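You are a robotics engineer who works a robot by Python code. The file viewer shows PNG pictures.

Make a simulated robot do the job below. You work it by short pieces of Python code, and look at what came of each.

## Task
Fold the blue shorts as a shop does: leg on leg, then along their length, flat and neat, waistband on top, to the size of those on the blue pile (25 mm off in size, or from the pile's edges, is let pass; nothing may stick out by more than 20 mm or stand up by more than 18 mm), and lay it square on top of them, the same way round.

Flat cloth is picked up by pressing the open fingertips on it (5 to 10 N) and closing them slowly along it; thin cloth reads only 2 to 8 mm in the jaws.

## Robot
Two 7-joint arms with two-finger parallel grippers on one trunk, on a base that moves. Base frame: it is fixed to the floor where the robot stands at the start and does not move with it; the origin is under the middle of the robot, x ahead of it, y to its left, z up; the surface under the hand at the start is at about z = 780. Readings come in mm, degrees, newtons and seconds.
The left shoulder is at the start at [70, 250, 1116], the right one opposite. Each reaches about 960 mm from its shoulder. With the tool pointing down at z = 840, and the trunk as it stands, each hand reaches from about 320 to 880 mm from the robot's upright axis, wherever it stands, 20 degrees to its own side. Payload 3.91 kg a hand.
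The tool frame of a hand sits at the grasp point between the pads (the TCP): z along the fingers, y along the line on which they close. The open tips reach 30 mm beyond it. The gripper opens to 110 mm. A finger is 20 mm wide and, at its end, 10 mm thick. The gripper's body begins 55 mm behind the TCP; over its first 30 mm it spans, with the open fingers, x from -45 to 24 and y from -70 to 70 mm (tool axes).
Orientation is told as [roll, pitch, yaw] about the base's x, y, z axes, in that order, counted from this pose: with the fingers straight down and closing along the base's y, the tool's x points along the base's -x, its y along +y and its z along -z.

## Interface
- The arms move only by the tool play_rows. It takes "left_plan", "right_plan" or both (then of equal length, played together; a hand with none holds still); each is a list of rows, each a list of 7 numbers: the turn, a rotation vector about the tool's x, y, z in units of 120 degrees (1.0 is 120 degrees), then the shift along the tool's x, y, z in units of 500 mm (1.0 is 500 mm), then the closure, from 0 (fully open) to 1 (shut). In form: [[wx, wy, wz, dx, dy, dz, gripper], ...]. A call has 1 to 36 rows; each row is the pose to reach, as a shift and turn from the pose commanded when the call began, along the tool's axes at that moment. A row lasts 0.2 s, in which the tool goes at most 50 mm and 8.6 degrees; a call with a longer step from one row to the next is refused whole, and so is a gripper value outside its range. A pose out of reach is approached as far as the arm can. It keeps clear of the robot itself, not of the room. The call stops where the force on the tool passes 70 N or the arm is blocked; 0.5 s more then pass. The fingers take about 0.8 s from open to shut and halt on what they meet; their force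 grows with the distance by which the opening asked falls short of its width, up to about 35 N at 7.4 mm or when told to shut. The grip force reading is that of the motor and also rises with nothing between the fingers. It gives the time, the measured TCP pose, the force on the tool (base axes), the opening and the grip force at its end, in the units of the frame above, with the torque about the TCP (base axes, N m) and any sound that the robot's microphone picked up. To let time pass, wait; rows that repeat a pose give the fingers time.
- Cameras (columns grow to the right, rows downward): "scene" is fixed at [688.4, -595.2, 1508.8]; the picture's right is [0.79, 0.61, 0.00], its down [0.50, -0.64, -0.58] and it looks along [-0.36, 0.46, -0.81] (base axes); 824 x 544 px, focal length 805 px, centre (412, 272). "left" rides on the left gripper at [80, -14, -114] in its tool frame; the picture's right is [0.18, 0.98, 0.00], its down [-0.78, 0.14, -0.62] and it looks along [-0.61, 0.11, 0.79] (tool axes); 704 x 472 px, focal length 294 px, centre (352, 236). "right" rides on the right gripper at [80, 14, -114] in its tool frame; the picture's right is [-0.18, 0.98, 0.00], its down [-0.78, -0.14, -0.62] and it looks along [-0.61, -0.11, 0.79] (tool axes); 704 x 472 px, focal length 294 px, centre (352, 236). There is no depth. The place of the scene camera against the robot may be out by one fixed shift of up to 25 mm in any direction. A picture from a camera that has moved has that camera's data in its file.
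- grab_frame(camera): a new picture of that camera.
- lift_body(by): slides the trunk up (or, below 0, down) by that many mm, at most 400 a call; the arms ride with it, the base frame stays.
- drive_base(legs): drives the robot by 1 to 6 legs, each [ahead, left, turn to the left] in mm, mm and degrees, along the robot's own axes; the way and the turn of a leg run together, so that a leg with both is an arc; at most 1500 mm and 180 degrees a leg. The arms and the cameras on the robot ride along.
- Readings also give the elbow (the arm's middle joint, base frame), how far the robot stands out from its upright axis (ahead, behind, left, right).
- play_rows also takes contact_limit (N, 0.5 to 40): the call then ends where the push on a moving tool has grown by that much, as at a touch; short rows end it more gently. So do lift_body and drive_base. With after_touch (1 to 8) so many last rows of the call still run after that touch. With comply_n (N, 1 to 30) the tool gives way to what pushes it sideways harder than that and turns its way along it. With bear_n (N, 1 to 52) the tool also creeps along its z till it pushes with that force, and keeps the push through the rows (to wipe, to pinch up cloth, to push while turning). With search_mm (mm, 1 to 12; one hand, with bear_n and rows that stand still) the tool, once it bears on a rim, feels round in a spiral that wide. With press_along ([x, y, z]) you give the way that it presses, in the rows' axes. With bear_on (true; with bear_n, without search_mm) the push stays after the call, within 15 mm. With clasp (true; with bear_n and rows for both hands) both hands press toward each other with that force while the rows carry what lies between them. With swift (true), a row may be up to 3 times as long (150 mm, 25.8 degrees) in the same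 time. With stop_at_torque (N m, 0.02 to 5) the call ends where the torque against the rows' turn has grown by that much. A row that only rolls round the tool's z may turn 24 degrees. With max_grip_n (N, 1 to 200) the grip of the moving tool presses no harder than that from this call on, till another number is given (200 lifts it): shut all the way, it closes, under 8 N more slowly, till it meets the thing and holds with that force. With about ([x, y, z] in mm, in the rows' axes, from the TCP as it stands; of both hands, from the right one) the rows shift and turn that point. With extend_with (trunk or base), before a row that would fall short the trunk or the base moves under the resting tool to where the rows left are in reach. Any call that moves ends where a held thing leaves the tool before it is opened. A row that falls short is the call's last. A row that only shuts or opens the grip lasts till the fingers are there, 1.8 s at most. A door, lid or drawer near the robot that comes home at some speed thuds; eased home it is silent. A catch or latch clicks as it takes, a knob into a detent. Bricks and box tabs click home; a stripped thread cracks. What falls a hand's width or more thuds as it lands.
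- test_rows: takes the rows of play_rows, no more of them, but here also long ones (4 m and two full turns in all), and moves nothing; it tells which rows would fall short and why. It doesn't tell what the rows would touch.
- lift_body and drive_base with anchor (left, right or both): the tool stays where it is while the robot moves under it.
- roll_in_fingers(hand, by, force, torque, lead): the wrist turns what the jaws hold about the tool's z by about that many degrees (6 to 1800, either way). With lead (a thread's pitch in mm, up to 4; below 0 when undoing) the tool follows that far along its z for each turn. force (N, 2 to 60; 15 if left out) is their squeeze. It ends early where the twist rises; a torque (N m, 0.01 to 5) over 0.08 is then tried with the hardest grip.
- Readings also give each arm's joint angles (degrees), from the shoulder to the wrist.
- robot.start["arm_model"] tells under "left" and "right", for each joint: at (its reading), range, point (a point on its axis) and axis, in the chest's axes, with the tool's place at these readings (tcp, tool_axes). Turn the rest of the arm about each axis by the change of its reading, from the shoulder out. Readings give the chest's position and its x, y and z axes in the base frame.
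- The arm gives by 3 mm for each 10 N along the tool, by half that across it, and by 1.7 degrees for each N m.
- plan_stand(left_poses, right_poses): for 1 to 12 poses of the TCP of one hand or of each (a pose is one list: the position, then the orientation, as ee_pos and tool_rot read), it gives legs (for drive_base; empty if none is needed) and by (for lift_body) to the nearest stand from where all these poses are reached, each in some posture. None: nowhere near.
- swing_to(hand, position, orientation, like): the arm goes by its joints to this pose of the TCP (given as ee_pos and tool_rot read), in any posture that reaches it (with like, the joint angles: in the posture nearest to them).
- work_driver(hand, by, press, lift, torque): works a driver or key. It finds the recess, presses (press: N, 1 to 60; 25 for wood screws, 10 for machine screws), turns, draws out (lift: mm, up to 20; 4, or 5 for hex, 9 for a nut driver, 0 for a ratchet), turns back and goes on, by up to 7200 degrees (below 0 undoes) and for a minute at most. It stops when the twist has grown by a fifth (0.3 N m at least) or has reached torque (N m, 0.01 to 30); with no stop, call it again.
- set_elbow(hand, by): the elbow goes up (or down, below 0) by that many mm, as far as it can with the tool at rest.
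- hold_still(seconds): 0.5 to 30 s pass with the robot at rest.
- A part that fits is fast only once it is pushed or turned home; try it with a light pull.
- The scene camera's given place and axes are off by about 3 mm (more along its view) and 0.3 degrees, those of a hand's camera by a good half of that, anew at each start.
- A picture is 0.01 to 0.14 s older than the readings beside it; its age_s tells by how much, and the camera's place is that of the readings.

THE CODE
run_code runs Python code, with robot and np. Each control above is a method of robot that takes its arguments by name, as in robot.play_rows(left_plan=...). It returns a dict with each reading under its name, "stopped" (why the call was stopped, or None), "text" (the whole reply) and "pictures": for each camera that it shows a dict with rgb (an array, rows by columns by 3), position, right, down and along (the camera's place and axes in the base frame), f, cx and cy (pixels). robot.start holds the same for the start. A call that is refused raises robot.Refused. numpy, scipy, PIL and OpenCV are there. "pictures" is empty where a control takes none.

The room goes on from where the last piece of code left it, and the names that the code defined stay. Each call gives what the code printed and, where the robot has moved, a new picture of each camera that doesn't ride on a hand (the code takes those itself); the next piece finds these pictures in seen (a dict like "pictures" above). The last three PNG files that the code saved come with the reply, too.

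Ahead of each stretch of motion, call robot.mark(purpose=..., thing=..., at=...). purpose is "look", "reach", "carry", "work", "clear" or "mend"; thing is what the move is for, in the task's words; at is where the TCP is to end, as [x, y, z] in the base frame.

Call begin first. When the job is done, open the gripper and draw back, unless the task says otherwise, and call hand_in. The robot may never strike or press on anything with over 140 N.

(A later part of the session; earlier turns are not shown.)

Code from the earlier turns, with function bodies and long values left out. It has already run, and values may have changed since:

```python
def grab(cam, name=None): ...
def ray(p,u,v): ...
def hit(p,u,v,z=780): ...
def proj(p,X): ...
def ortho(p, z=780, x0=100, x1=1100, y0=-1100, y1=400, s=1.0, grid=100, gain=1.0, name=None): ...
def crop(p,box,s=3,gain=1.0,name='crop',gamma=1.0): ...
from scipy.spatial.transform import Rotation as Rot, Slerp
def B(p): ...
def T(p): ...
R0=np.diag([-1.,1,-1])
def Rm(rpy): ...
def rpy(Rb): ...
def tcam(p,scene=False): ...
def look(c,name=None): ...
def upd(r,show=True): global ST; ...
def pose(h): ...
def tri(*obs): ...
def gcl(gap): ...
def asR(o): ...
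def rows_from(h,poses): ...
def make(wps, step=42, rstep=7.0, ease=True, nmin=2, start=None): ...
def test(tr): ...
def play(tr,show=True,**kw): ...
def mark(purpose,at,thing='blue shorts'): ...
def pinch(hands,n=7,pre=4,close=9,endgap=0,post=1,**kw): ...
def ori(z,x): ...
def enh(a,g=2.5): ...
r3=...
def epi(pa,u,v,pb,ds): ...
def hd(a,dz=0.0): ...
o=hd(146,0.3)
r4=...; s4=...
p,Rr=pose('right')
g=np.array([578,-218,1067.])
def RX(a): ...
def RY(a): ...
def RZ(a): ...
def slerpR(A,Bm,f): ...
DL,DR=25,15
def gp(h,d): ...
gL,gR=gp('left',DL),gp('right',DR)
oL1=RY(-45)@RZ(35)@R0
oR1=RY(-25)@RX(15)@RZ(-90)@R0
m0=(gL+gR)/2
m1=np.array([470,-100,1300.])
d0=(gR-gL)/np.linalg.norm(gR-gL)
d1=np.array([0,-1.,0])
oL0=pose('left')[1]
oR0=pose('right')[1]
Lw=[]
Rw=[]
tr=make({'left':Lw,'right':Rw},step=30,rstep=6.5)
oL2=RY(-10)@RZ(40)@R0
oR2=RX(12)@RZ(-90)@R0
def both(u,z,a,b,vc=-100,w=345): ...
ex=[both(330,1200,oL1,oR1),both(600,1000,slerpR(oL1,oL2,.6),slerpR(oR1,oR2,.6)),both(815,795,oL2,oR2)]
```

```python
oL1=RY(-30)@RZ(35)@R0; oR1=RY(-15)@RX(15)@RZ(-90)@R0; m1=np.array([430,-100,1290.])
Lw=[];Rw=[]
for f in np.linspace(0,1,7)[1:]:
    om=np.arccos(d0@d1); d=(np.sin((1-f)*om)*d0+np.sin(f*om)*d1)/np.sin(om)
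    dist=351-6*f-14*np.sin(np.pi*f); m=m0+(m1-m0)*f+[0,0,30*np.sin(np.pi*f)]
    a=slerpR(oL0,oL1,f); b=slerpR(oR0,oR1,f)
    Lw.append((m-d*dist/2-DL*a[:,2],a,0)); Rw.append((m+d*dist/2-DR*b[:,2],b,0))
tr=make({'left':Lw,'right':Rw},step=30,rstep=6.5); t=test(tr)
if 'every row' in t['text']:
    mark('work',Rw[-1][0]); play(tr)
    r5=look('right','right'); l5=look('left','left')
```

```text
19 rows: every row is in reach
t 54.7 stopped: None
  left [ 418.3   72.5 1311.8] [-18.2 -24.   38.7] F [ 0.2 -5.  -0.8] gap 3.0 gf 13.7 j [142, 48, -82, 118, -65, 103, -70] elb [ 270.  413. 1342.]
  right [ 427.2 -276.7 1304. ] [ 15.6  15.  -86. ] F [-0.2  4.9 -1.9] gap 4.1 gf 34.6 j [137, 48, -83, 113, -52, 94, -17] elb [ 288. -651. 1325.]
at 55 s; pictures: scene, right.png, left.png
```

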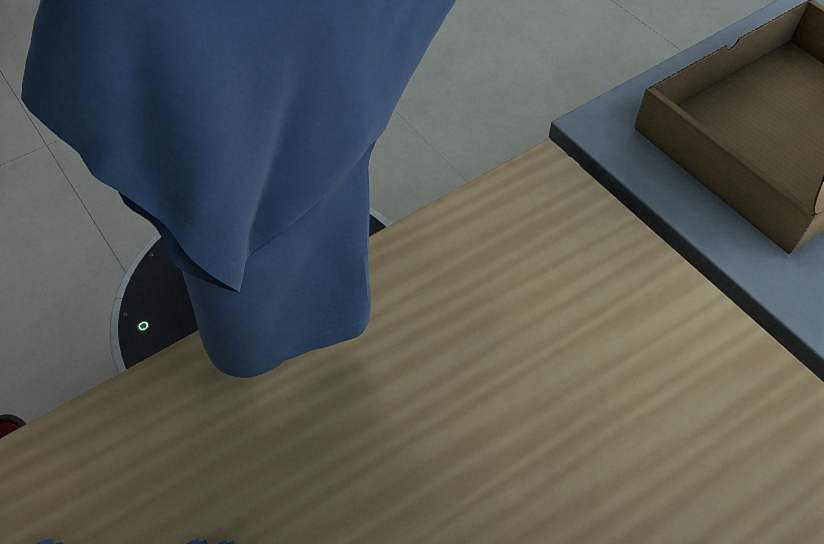

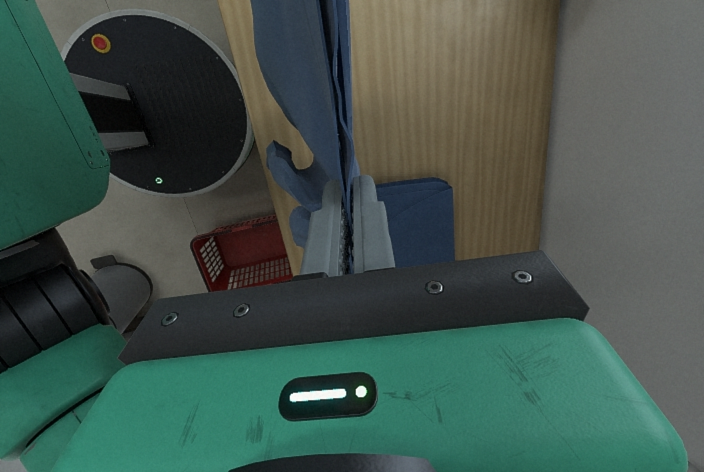

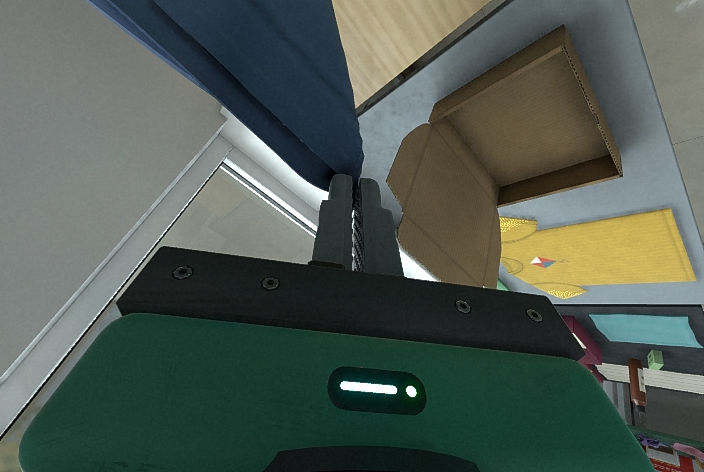

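```python
r=upd(robot.hold_still(seconds=2))
s5=look('scene'); r5=look('right'); l5=look('left')
crop(s5,(0,0,500,400),2.4,2.2,'c1'); crop(r5,(220,0,460,280),4,2.2,'c2'); crop(l5,(60,0,420,220),3.5,2.5,'c3')
print(proj(s5,[[430,72,1290],[430,-272,1290],[430,150,1050],[430,-350,1050],[430,200,840],[430,-400,840],[430,-100,1000]])[0].round())
```

```text
t 60.2 stopped: None
  left [ 418.1   72.5 1312. ] [-18.2 -24.   38.7] F [ 0.3 -4.9 -0.6] gap 3.0 gf 13.4 j [142, 48, -82, 118, -65, 103, -70] elb [ 270.  413. 1342.]
  right [ 426.2 -276.3 1304.2] [ 15.6  15.  -85.9] F [-0.2  4.8 -1.6] gap 4.3 gf 35.3 j [137, 48, -83, 113, -52, 94, -17] elb [ 288. -651. 1325.]
[[ 630. -281.]
 [ 146. -118.]
 [ 634.   -8.]
 [ 136.  240.]
 [ 624.  133.]
 [ 149.  407.]
 [ 416.  143.]]
at 60 s; pictures: scene, c1.png, c2.png, c3.png
```

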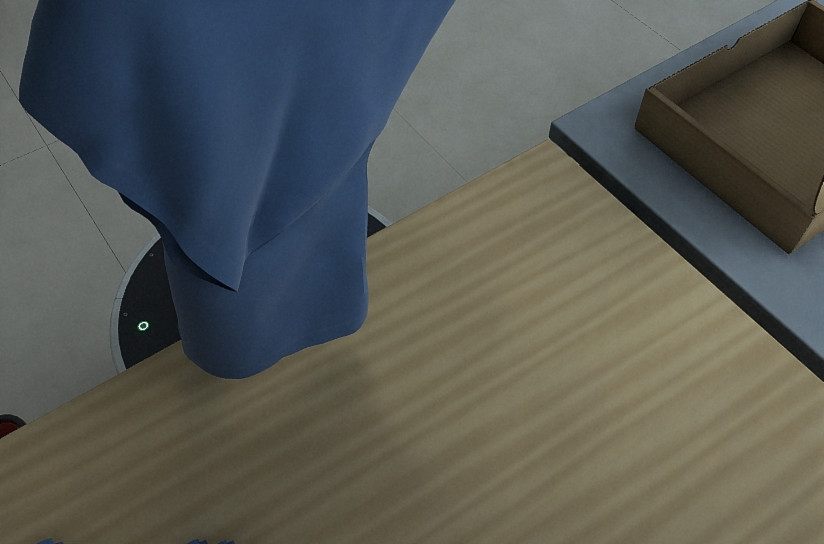

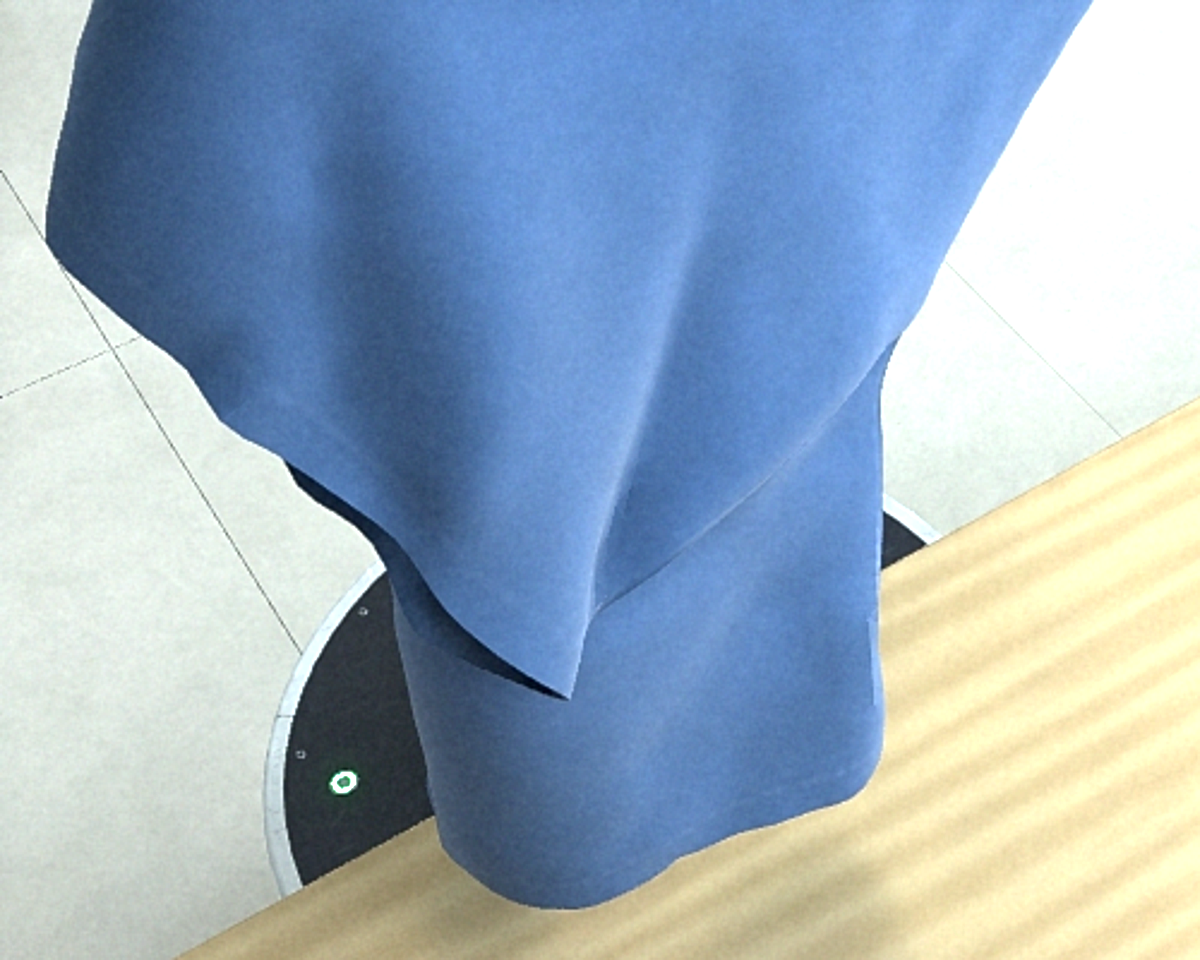

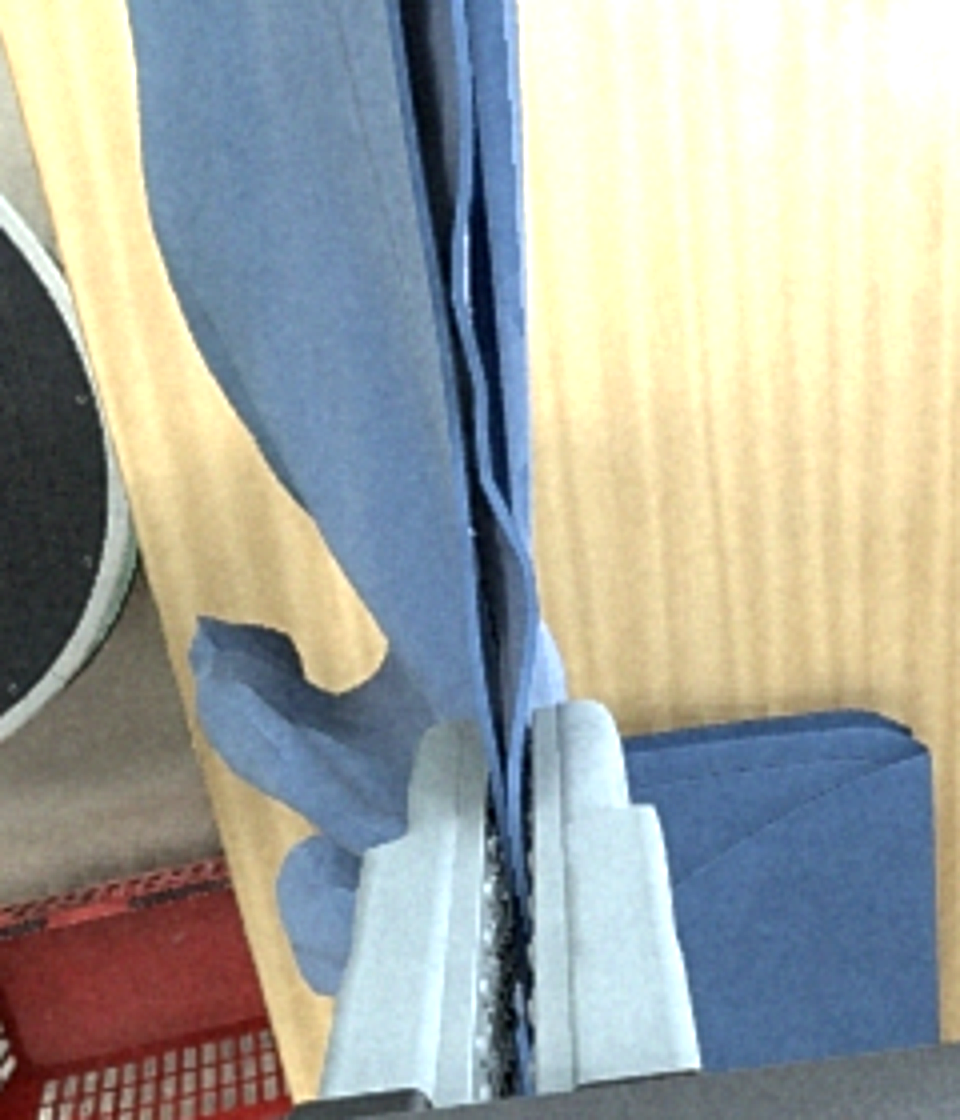

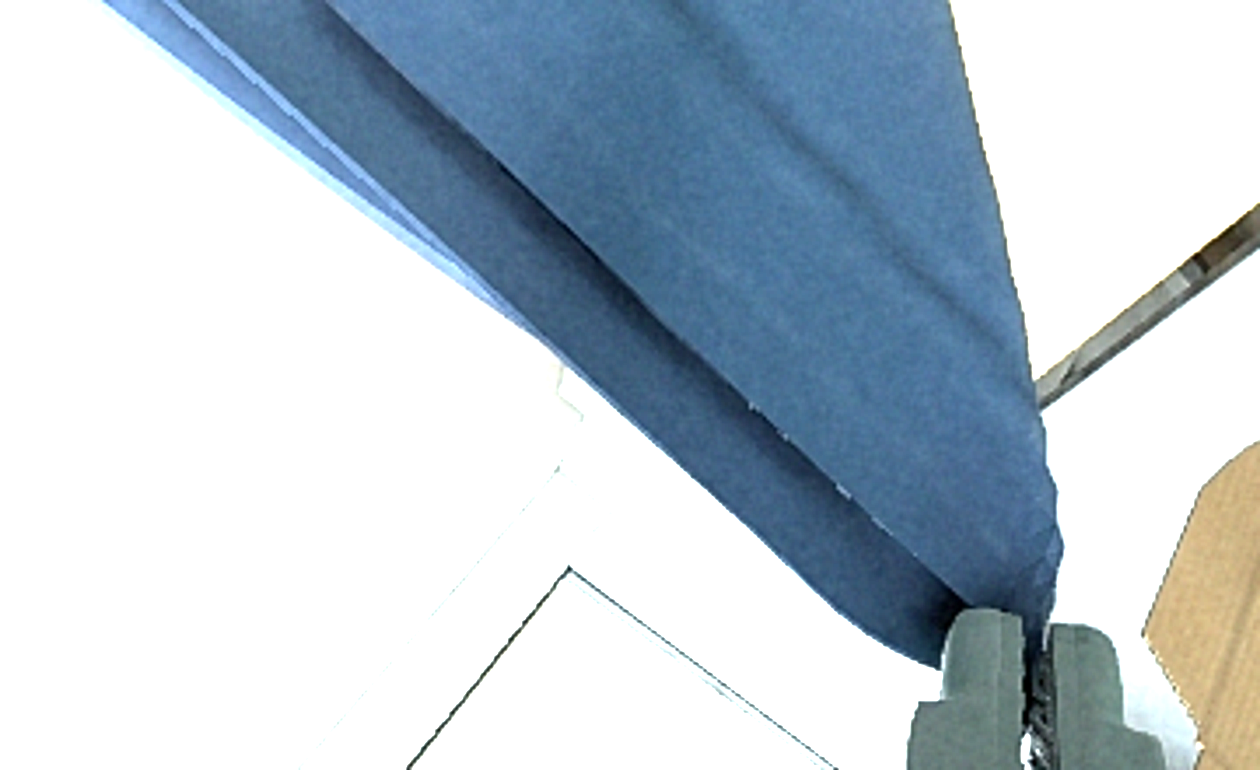

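```python
dz=np.array([0,0,-25.])
Lb=[];Rb=[]
fs=np.linspace(0,1,7)[1:]
for i in range(4,-1,-1):
    f=fs[i]; Lb.append((Lw[i][0]+dz*(1-f),Lw[i][1],0)); Rb.append((Rw[i][0]+dz*(1-f),Rw[i][1],0))
pl0=gL-DL*oL0[:,2]+dz; pr0=gR-DR*oR0[:,2]+dz+[0,0,3]
Lb.append((pl0,oL0,0)); Rb.append((pr0,oR0,0))
tr=make({'left':Lb,'right':Rb},step=30,rstep=6.5); t=test(tr)
if 'every row' in t['text']:
    mark('mend',pr0); play(tr)
    r6=look('right','right'); crop(r6,(230,0,480,280),4,2.2,'c2')
```

```text
19 rows: every row is in reach
t 65.1 stopped: None
  left [ 506.4 -104.5 1399. ] [  0.4 -45.2 -71.8] F [-0.2  0.3 -3. ] gap 2.7 gf 12.7 j [120, 28, -62, 92, -63, 82, -171] elb [ 403.  308. 1304.]
  right [ 578.6 -221.4 1043.8] [-178.3   73.6  147.5] F [-0.1  0.3 -0.3] gap 4.1 gf 35.2 j [71, 30, -77, 74, 0, 104, -87] elb [ 434. -554. 1007.]
at 65 s; pictures: scene, right.png, c2.png
```

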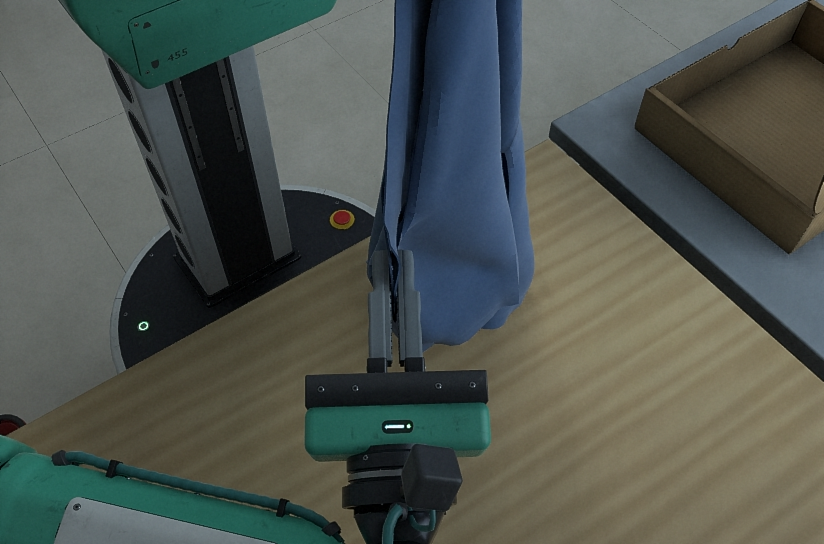

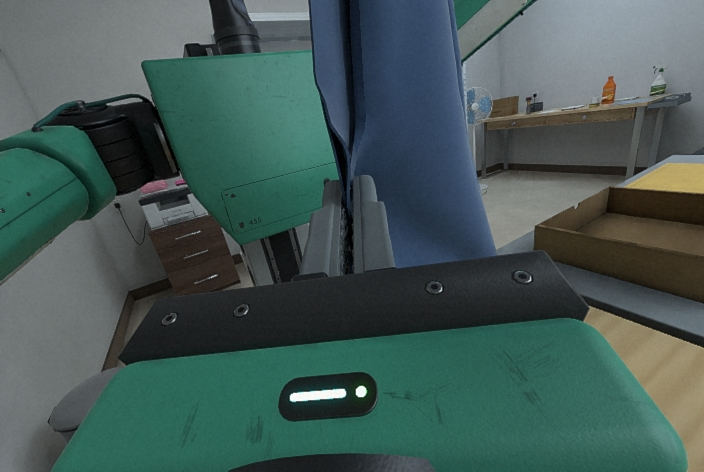

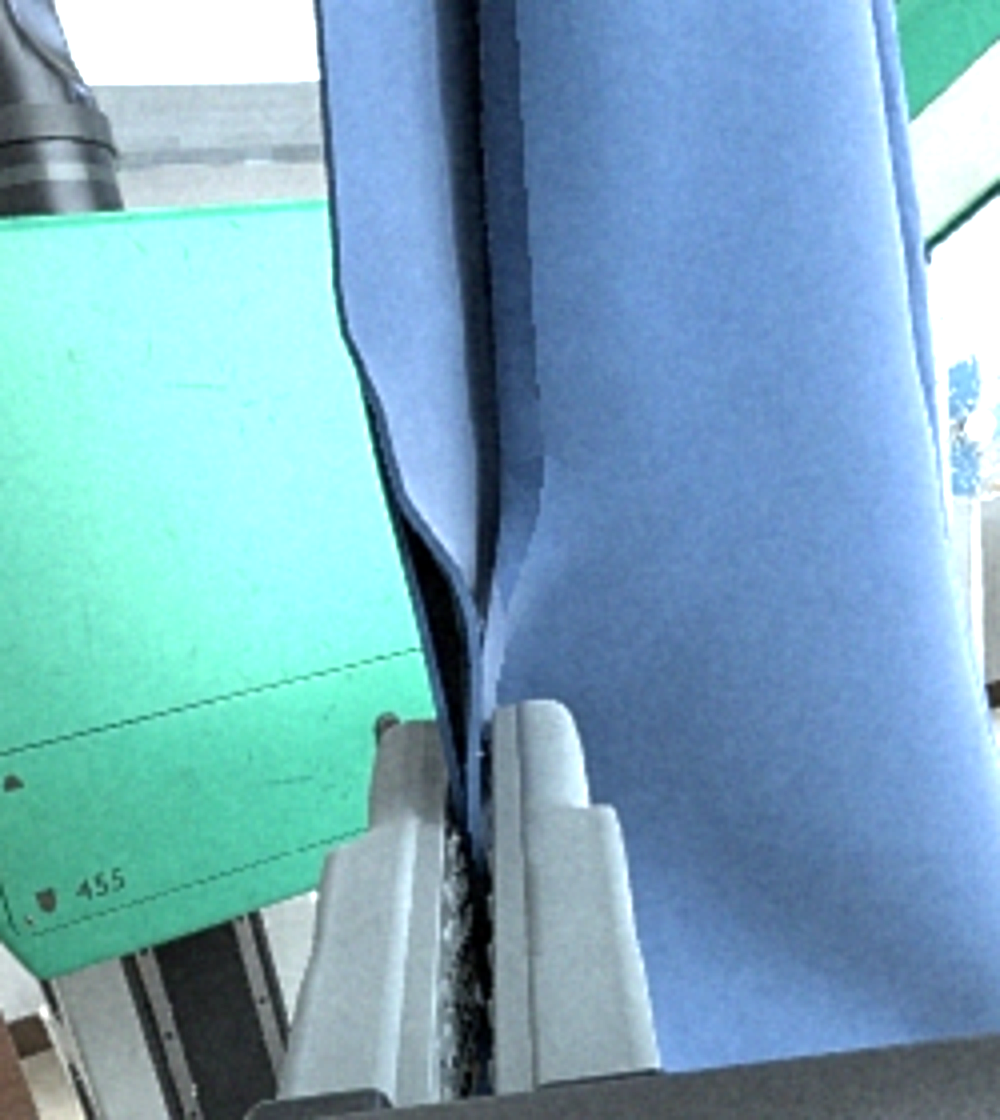

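```python
p,Rr=pose('right')
tr={'right':[(p,Rr,gcl(25)),(p-3*Rr[:,2],Rr,gcl(42)),(p-12*Rr[:,2],Rr,gcl(42)),(p-20*Rr[:,2],Rr,gcl(42)),(p-22*Rr[:,2],Rr,gcl(42))]}
mark('mend',tr['right'][-1][0]); play(tr)
r6=look('right'); crop(r6,(230,0,480,280),4,2.2,'c2'); s6=look('scene'); crop(s6,(320,150,540,370),4.5,2.2,'c1')
```

```text
t 66.8 stopped: None
  left [ 505.4 -104.3 1399.2] [  0.4 -45.2 -71.8] F [-0.4  0.5 -3.1] gap 2.7 gf 12.4 j [120, 29, -62, 92, -63, 82, -171] elb [ 403.  308. 1305.]
  right [ 596.1 -233.1 1038.2] [-178.    73.6  147.7] F [-0.3  0.3  0.1] gap 42.1 gf 0.0 j [72, 30, -77, 69, 0, 108, -87] elb [ 438. -547. 1009.]
at 67 s; pictures: scene, c2.png, c1.png
```

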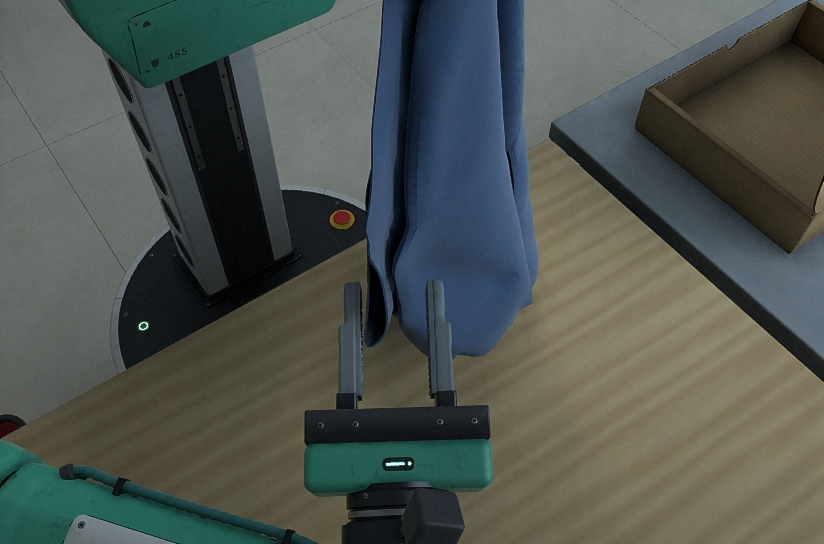

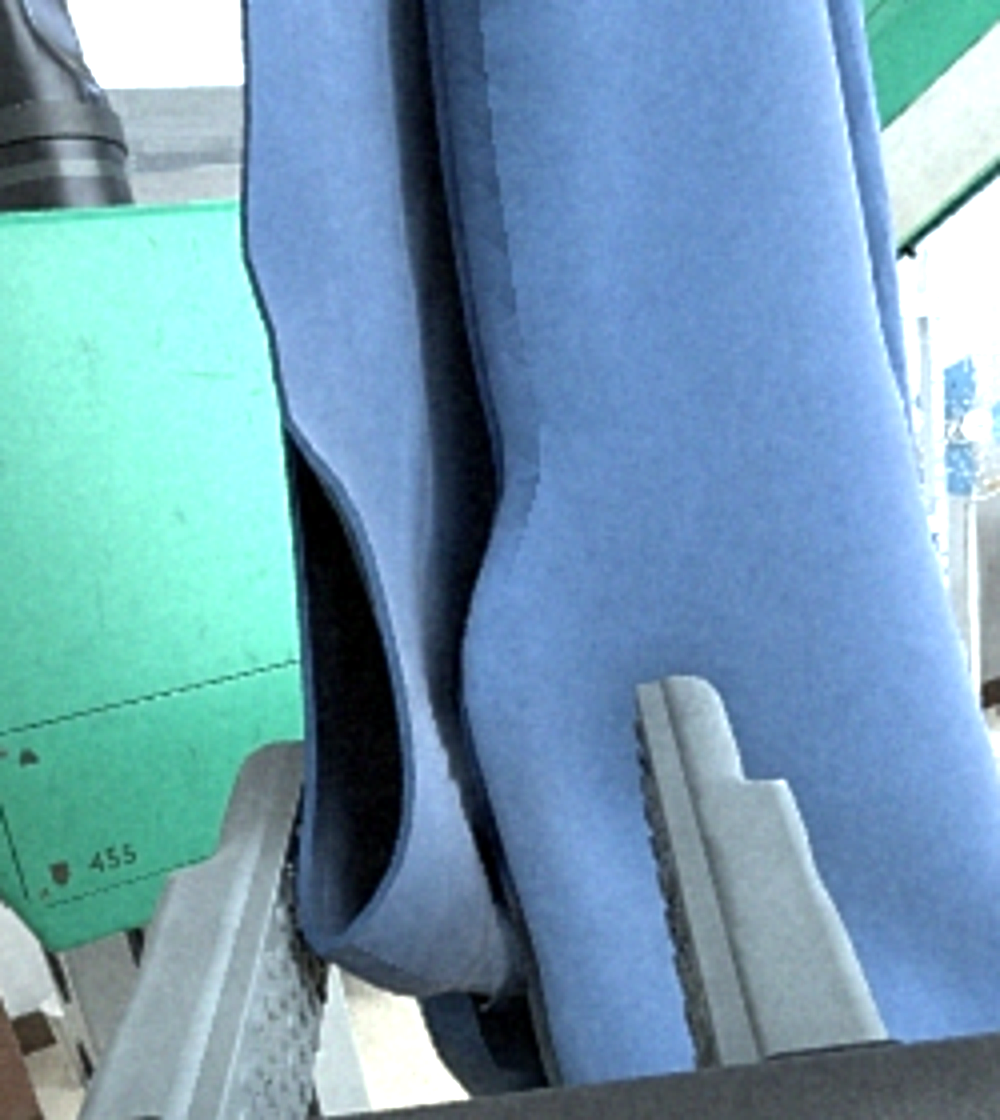

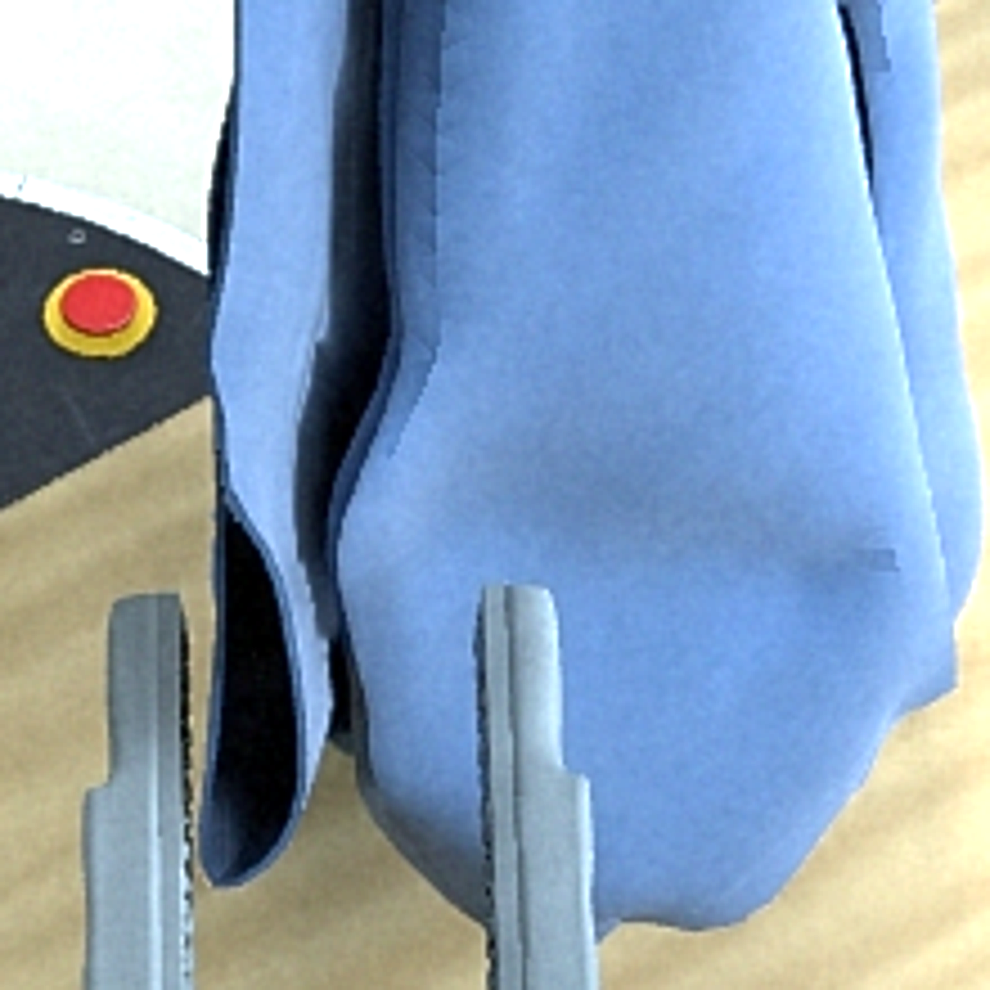

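```python
p,Rr=pose('right')
tl=lambda X:(Rr.T@(X-p)).round(1)
for s in [-1,1]: print(proj(s6,p+Rr@[10,s*21,30])[0],proj(r6,p+Rr@[10,s*21,30])[0])
for nm,a,b in [('tipL',(305.5,186),(360,281.8)),('tipR',(389.5,171.5),(428.2,280.2)),('corner',(311.3,237),(368.9,346.7)),('kink',(302.5,107),(370.7,258.9)),('bulge',(345.5,165),(394.9,274.4)),('seam kink',(355.7,122.5),(408.9,226.7))]:
    X,e=tri((r6,*a),(s6,*b)); print(nm,X,tl(X),e)
```

```text
[369.79246343 281.75196295] [310.34749517 182.11314897]
[431.05753131 280.75534065] [388.0311453  169.33695797]
tipL [ 558.  -238.8 1054.2] [  7.1 -26.3  31.6] [[-2.8, 1.0], [2.2, -0.7]]
tipR [ 584.9 -200.6 1054.5] [ 8.1 20.5 31. ] [[-2.4, 0.4], [1.8, -0.0]]
corner [ 596.8 -257.2 1039.2] [  4.8 -19.5 -13.4] [[-5.8, 2.3], [3.7, -1.4]]
kink [ 570.9 -236.2 1092.7] [ 46.7 -17.2  33.6] [[-4.1, 1.2], [3.0, -0.7]]
bulge [ 571.6 -219.  1061.7] [14.6 -2.3 33.6] [[-2.7, 0.7], [2.1, -0.3]]
seam kink [ 555.8 -197.2 1081.5] [26.5  6.6 63.5] [[-0.6, 0.1], [0.5, -0.1]]
at 67 s; pictures: none, as the robot has not moved
```

```python
q=p+Rr@[3,-11,-8]
tr={'right':[(p+Rr@[1,-3,-5],Rr,gcl(42)),(p+Rr@[2,-7,-8],Rr,gcl(34)),(q,Rr,gcl(22)),(q,Rr,gcl(0)),(q,Rr,gcl(0))]}
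mark('mend',q); play(tr)
r6=look('right'); crop(r6,(230,0,480,280),4,2.2,'c2'); s6=look('scene'); crop(s6,(320,150,540,370),4.5,2.2,'c1')
```

```text
t 68.9 stopped: None
  left [ 505.5 -104.4 1399.3] [  0.4 -45.2 -71.8] F [-0.4  0.7 -3.2] gap 2.7 gf 12.4 j [120, 29, -62, 92, -63, 82, -171] elb [ 403.  308. 1305.]
  right [ 597.2 -247.6 1038.1] [-178.8   73.7  147. ] F [-0.4  0.5 -0.1] gap 3.2 gf 35.1 j [72, 31, -77, 68, 0, 109, -87] elb [ 435. -554. 1009.]
at 69 s; pictures: scene, c2.png, c1.png
```

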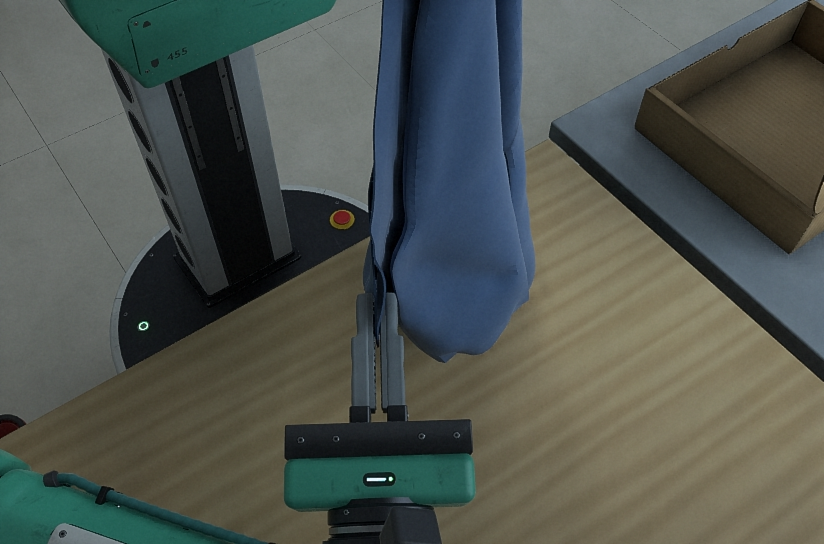

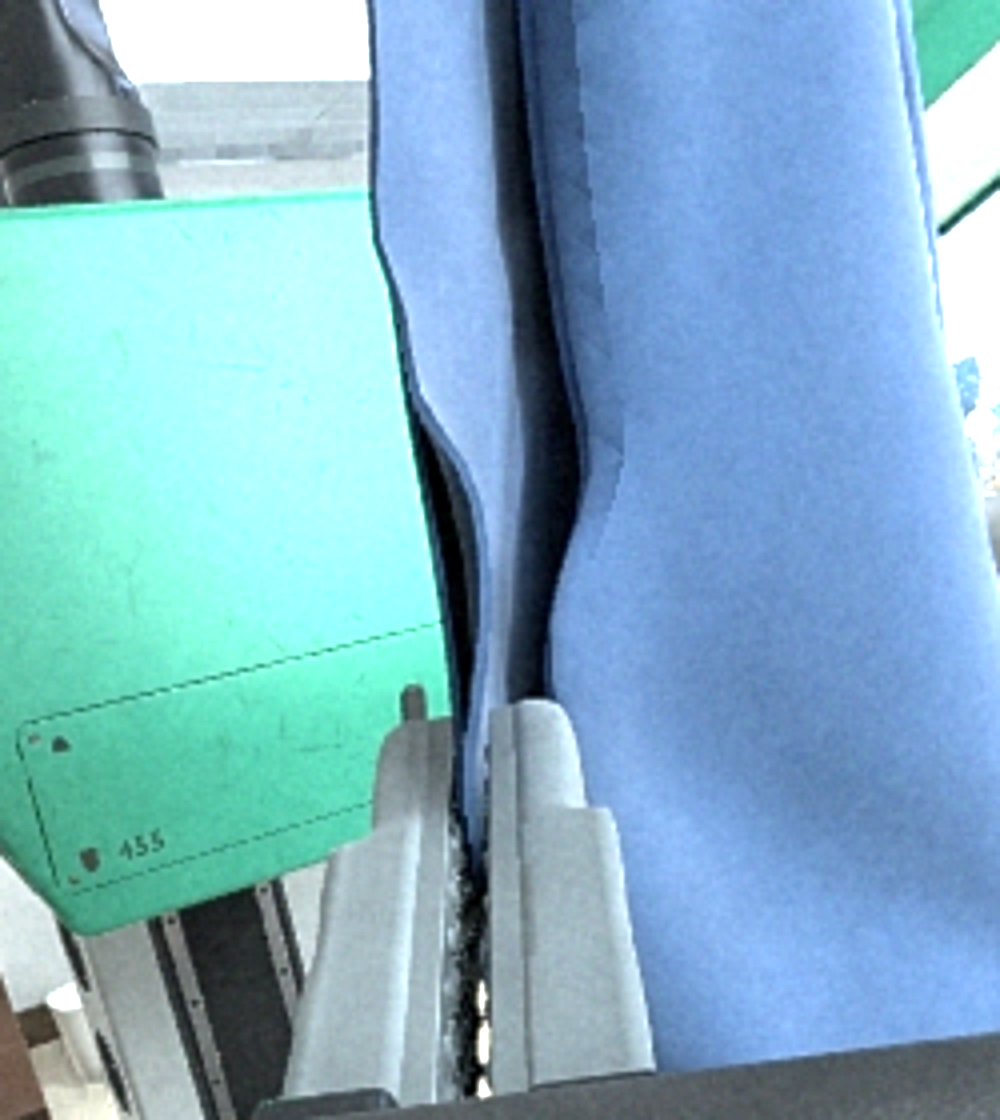

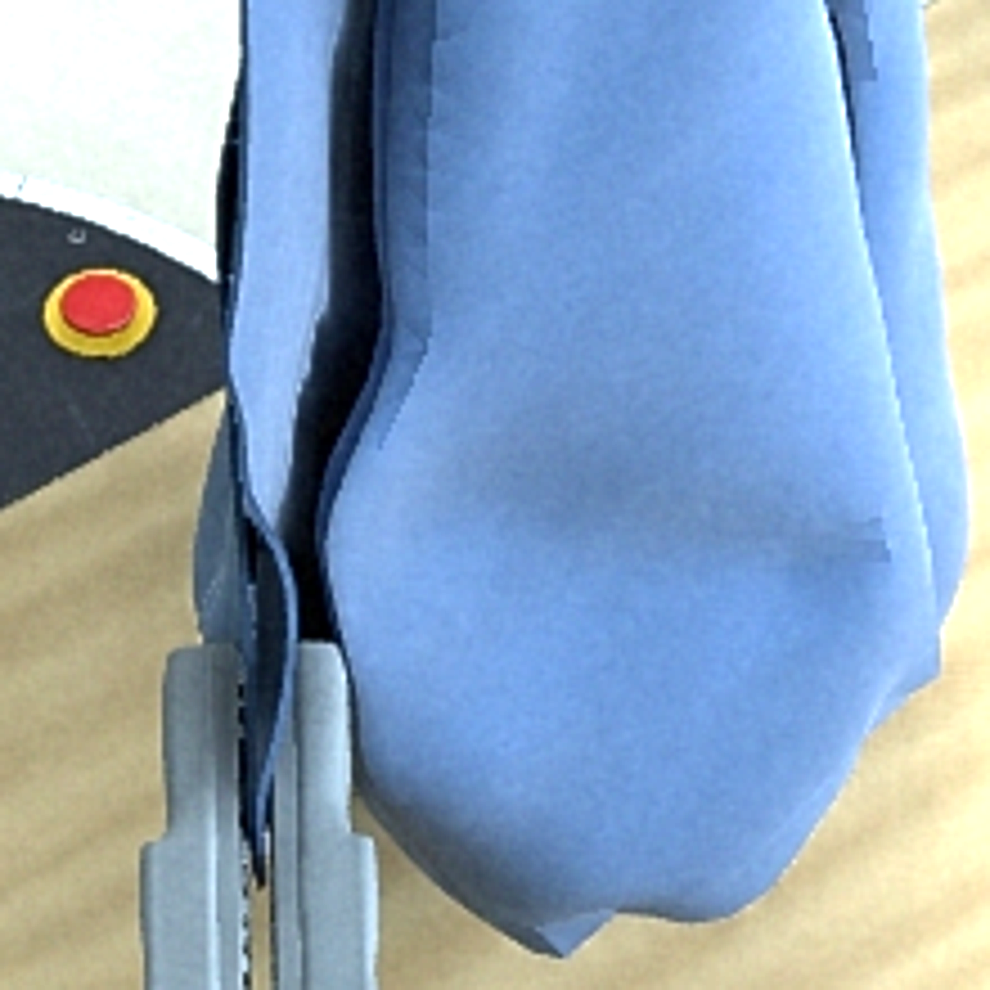

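```python
gL,gR=gp('left',DL),gp('right',DR); dist0=np.linalg.norm(gL-gR); print(dist0)
oL1=RY(-25)@RZ(35)@R0; oR1=RY(-15)@RX(25)@RZ(-90)@R0; m1=np.array([420,-100,1285.])
m0=(gL+gR)/2; d0=(gR-gL)/dist0; oL0=pose('left')[1]; oR0=pose('right')[1]
Lw=[];Rw=[]
for f in np.linspace(0,1,7)[1:]:
    om=np.arccos(d0@d1); d=(np.sin((1-f)*om)*d0+np.sin(f*om)*d1)/np.sin(om)
    dist=dist0+(355-dist0)*f-12*np.sin(np.pi*f); m=m0+(m1-m0)*f+[0,0,40*np.sin(np.pi*f)]
    a=slerpR(oL0,oL1,f); b=slerpR(oR0,oR1,f)
    Lw.append((m-d*dist/2-DL*a[:,2],a,0)); Rw.append((m+d*dist/2-DR*b[:,2],b,0))
tr=make({'left':Lw,'right':Rw},step=30,rstep=6.5); t=test(tr)
if 'every row' in t['text']:
    mark('work',Rw[-1][0]); play(tr)
    r5=look('right','right'); l5=look('left','left')
```

```text
366.94861945974014
18 rows: every row is in reach
t 73.1 stopped: None
  left [ 410.6   78.3 1308.5] [-15.  -20.5  37.5] F [-0.3 -1.8 -1.3] gap 3.0 gf 12.0 j [142, 48, -83, 118, -61, 104, -71] elb [ 268.  416. 1341.]
  right [ 417.  -283.1 1298.7] [ 16.4  24.3 -83.2] F [-0.1  2.  -1.2] gap 3.2 gf 35.0 j [133, 54, -79, 116, -50, 87, -18] elb [ 278. -679. 1293.]
at 73 s; pictures: scene, right.png, left.png
```

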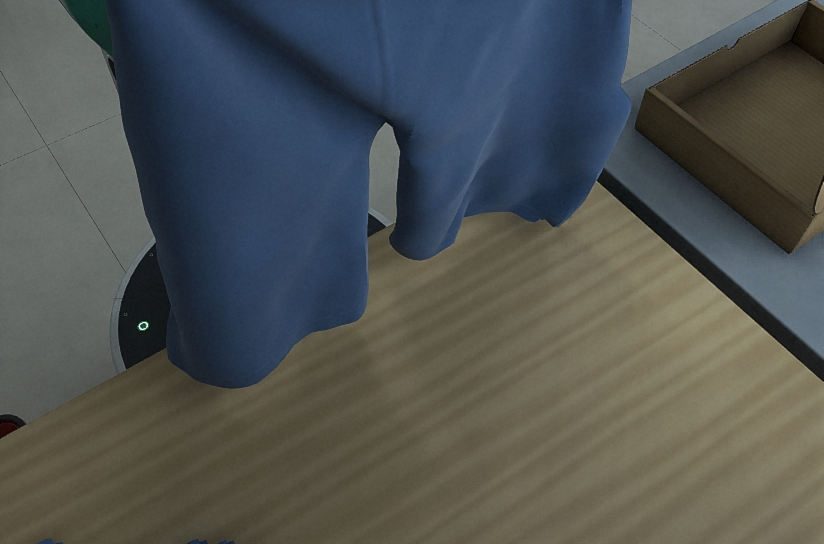

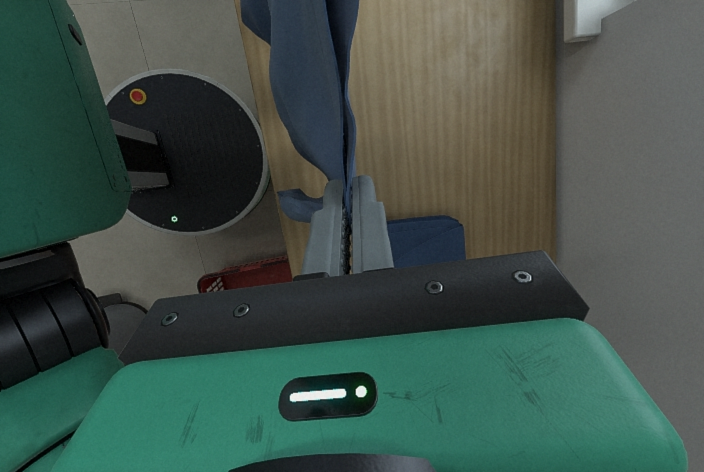

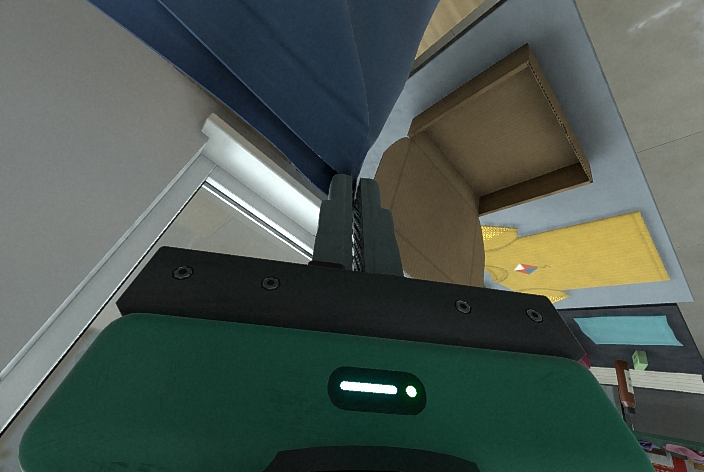

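```python
oLa=RY(-8)@RZ(38)@R0; oRa=RY(-5)@RX(25)@RZ(-90)@R0
oL2=RY(-5)@RZ(42)@R0; oR2=RX(25)@RZ(-90)@R0
W=356;VC=-105
ex=[both(335,1255,oLa,oRa,VC,W),both(318,1140,oLa,oRa,VC,W),both(430,1040,oLa,oRa,VC,W),both(630,915,oLa,oRa,VC,W),both(790,825,oL2,oR2,VC,W),both(825,806,oL2,oR2,VC,W)]
tr=make({'left':[e[0] for e in ex],'right':[e[1] for e in ex]},step=28); t=test(tr)
print(ex[-1][0][0],ex[-1][1][0])
print([hit(r5,*q,z).round() for q,z in [((128,205),950),((128,205),1000),((555,100),780)]])
```

```text
31 rows: every row is in reach
[822.82110643  73.         830.90486745] [ 825.         -289.33927393  819.59461681]
[array([ 148., -253.,  950.]), array([ 173., -253., 1000.]), array([1035., -173.,  780.])]
at 77 s; pictures: scene
```

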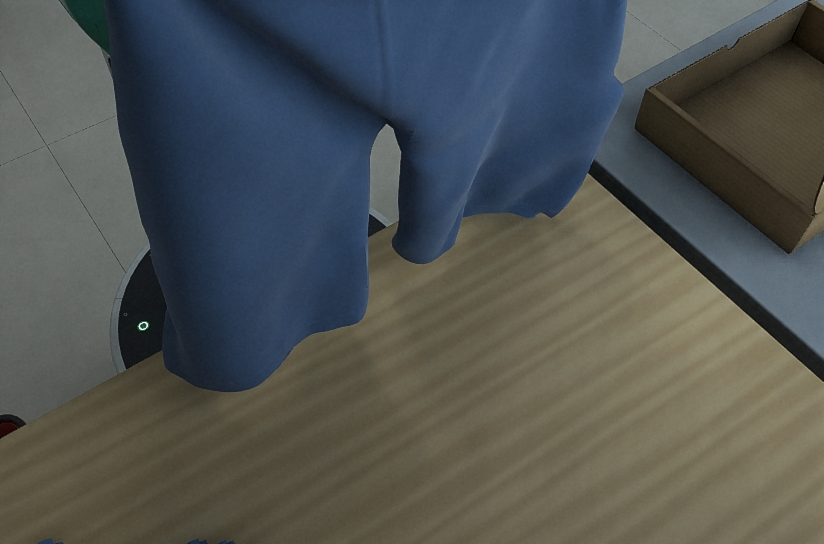

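```python
oLa=RY(0)@RZ(38)@R0; oRa=RY(0)@RX(25)@RZ(-90)@R0
ex=[both(305,1275,oLa,oRa,VC,W),both(290,1160,oLa,oRa,VC,W),both(420,1050,oLa,oRa,VC,W),both(630,915,oLa,oRa,VC,W),both(780,828,oL2,oR2,VC,W),both(815,806,oL2,oR2,VC,W)]
tr=make({'left':[e[0] for e in ex],'right':[e[1] for e in ex]},step=28); t=test(tr)
if 'every row' in t['text']:
    mark('work',ex[-1][1][0]); play(tr)
    r7=look('right','right'); l7=look('left','left'); s7=look('scene')
    ortho(s7,z=785,x0=300,x1=900,y0=-500,y1=300,s=1.5,grid=50,gain=1.6,name='o_scene')
```

```text
33 rows: every row is in reach
t 84.7 stopped: None
  left [809.6  72.3 828.9] [-3.2 -3.3 42.1] F [-1.  -0.6  0.8] gap 3.0 gf 12.4 j [90, 20, -108, 55, -82, 71, -104] elb [ 479.  253. 1111.]
  right [ 814.2 -290.5  821. ] [  0.   24.5 -89.8] F [-1.4  0.4  2.2] gap 3.2 gf 34.8 j [84, 22, -99, 47, -63, 69, -72] elb [ 472. -502. 1073.]
at 85 s; pictures: scene, right.png, left.png, o_scene.png
```

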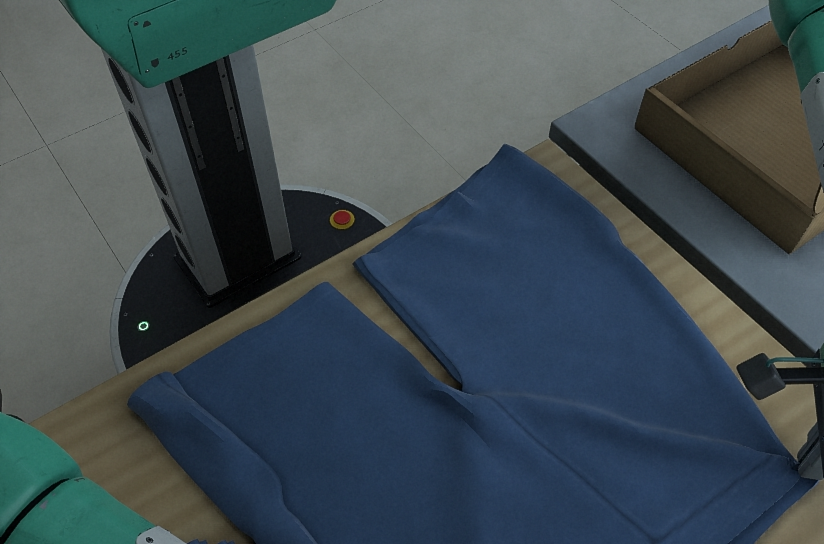

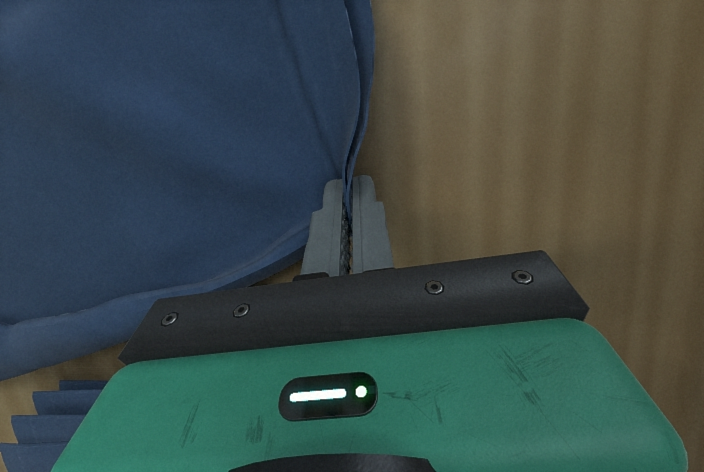

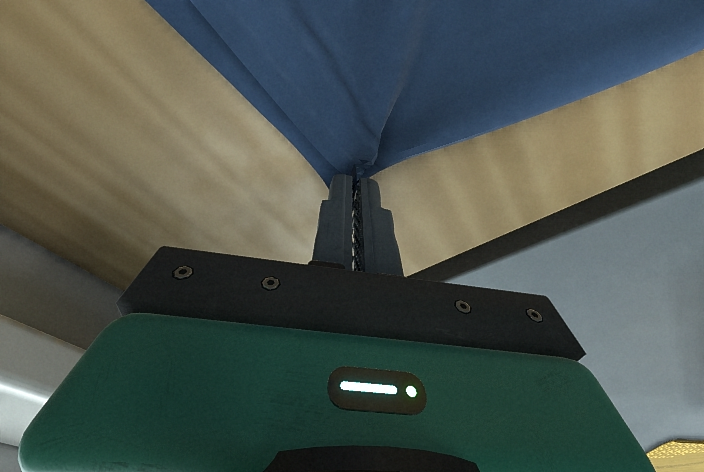

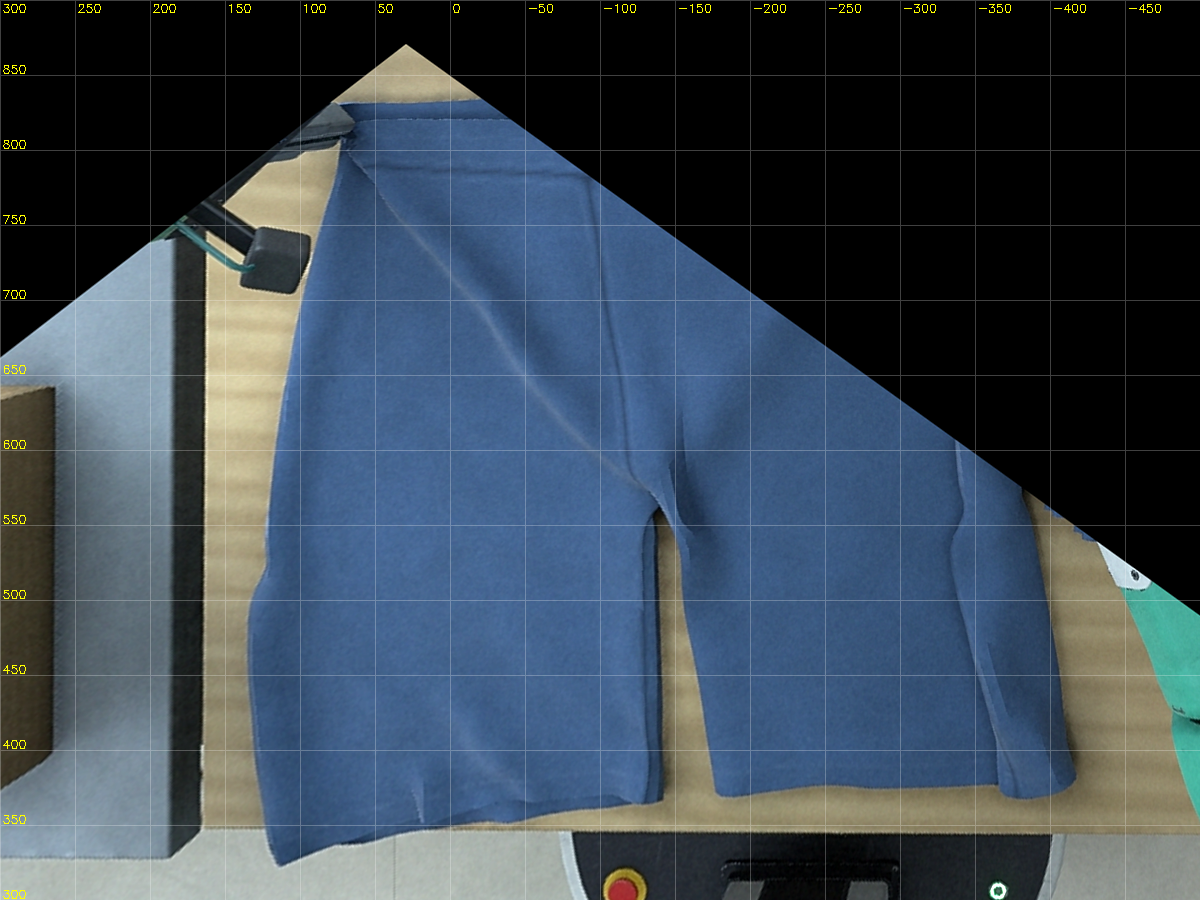

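```python
crop(s7,(330,120,700,420),3.5,2.2,'c1'); crop(s7,(110,260,500,544),3.3,2.2,'c2'); crop(r7,(0,0,420,472),2.4,2.4,'c3')
```

```text
at 85 s; pictures: c1.png, c2.png, c3.png
```

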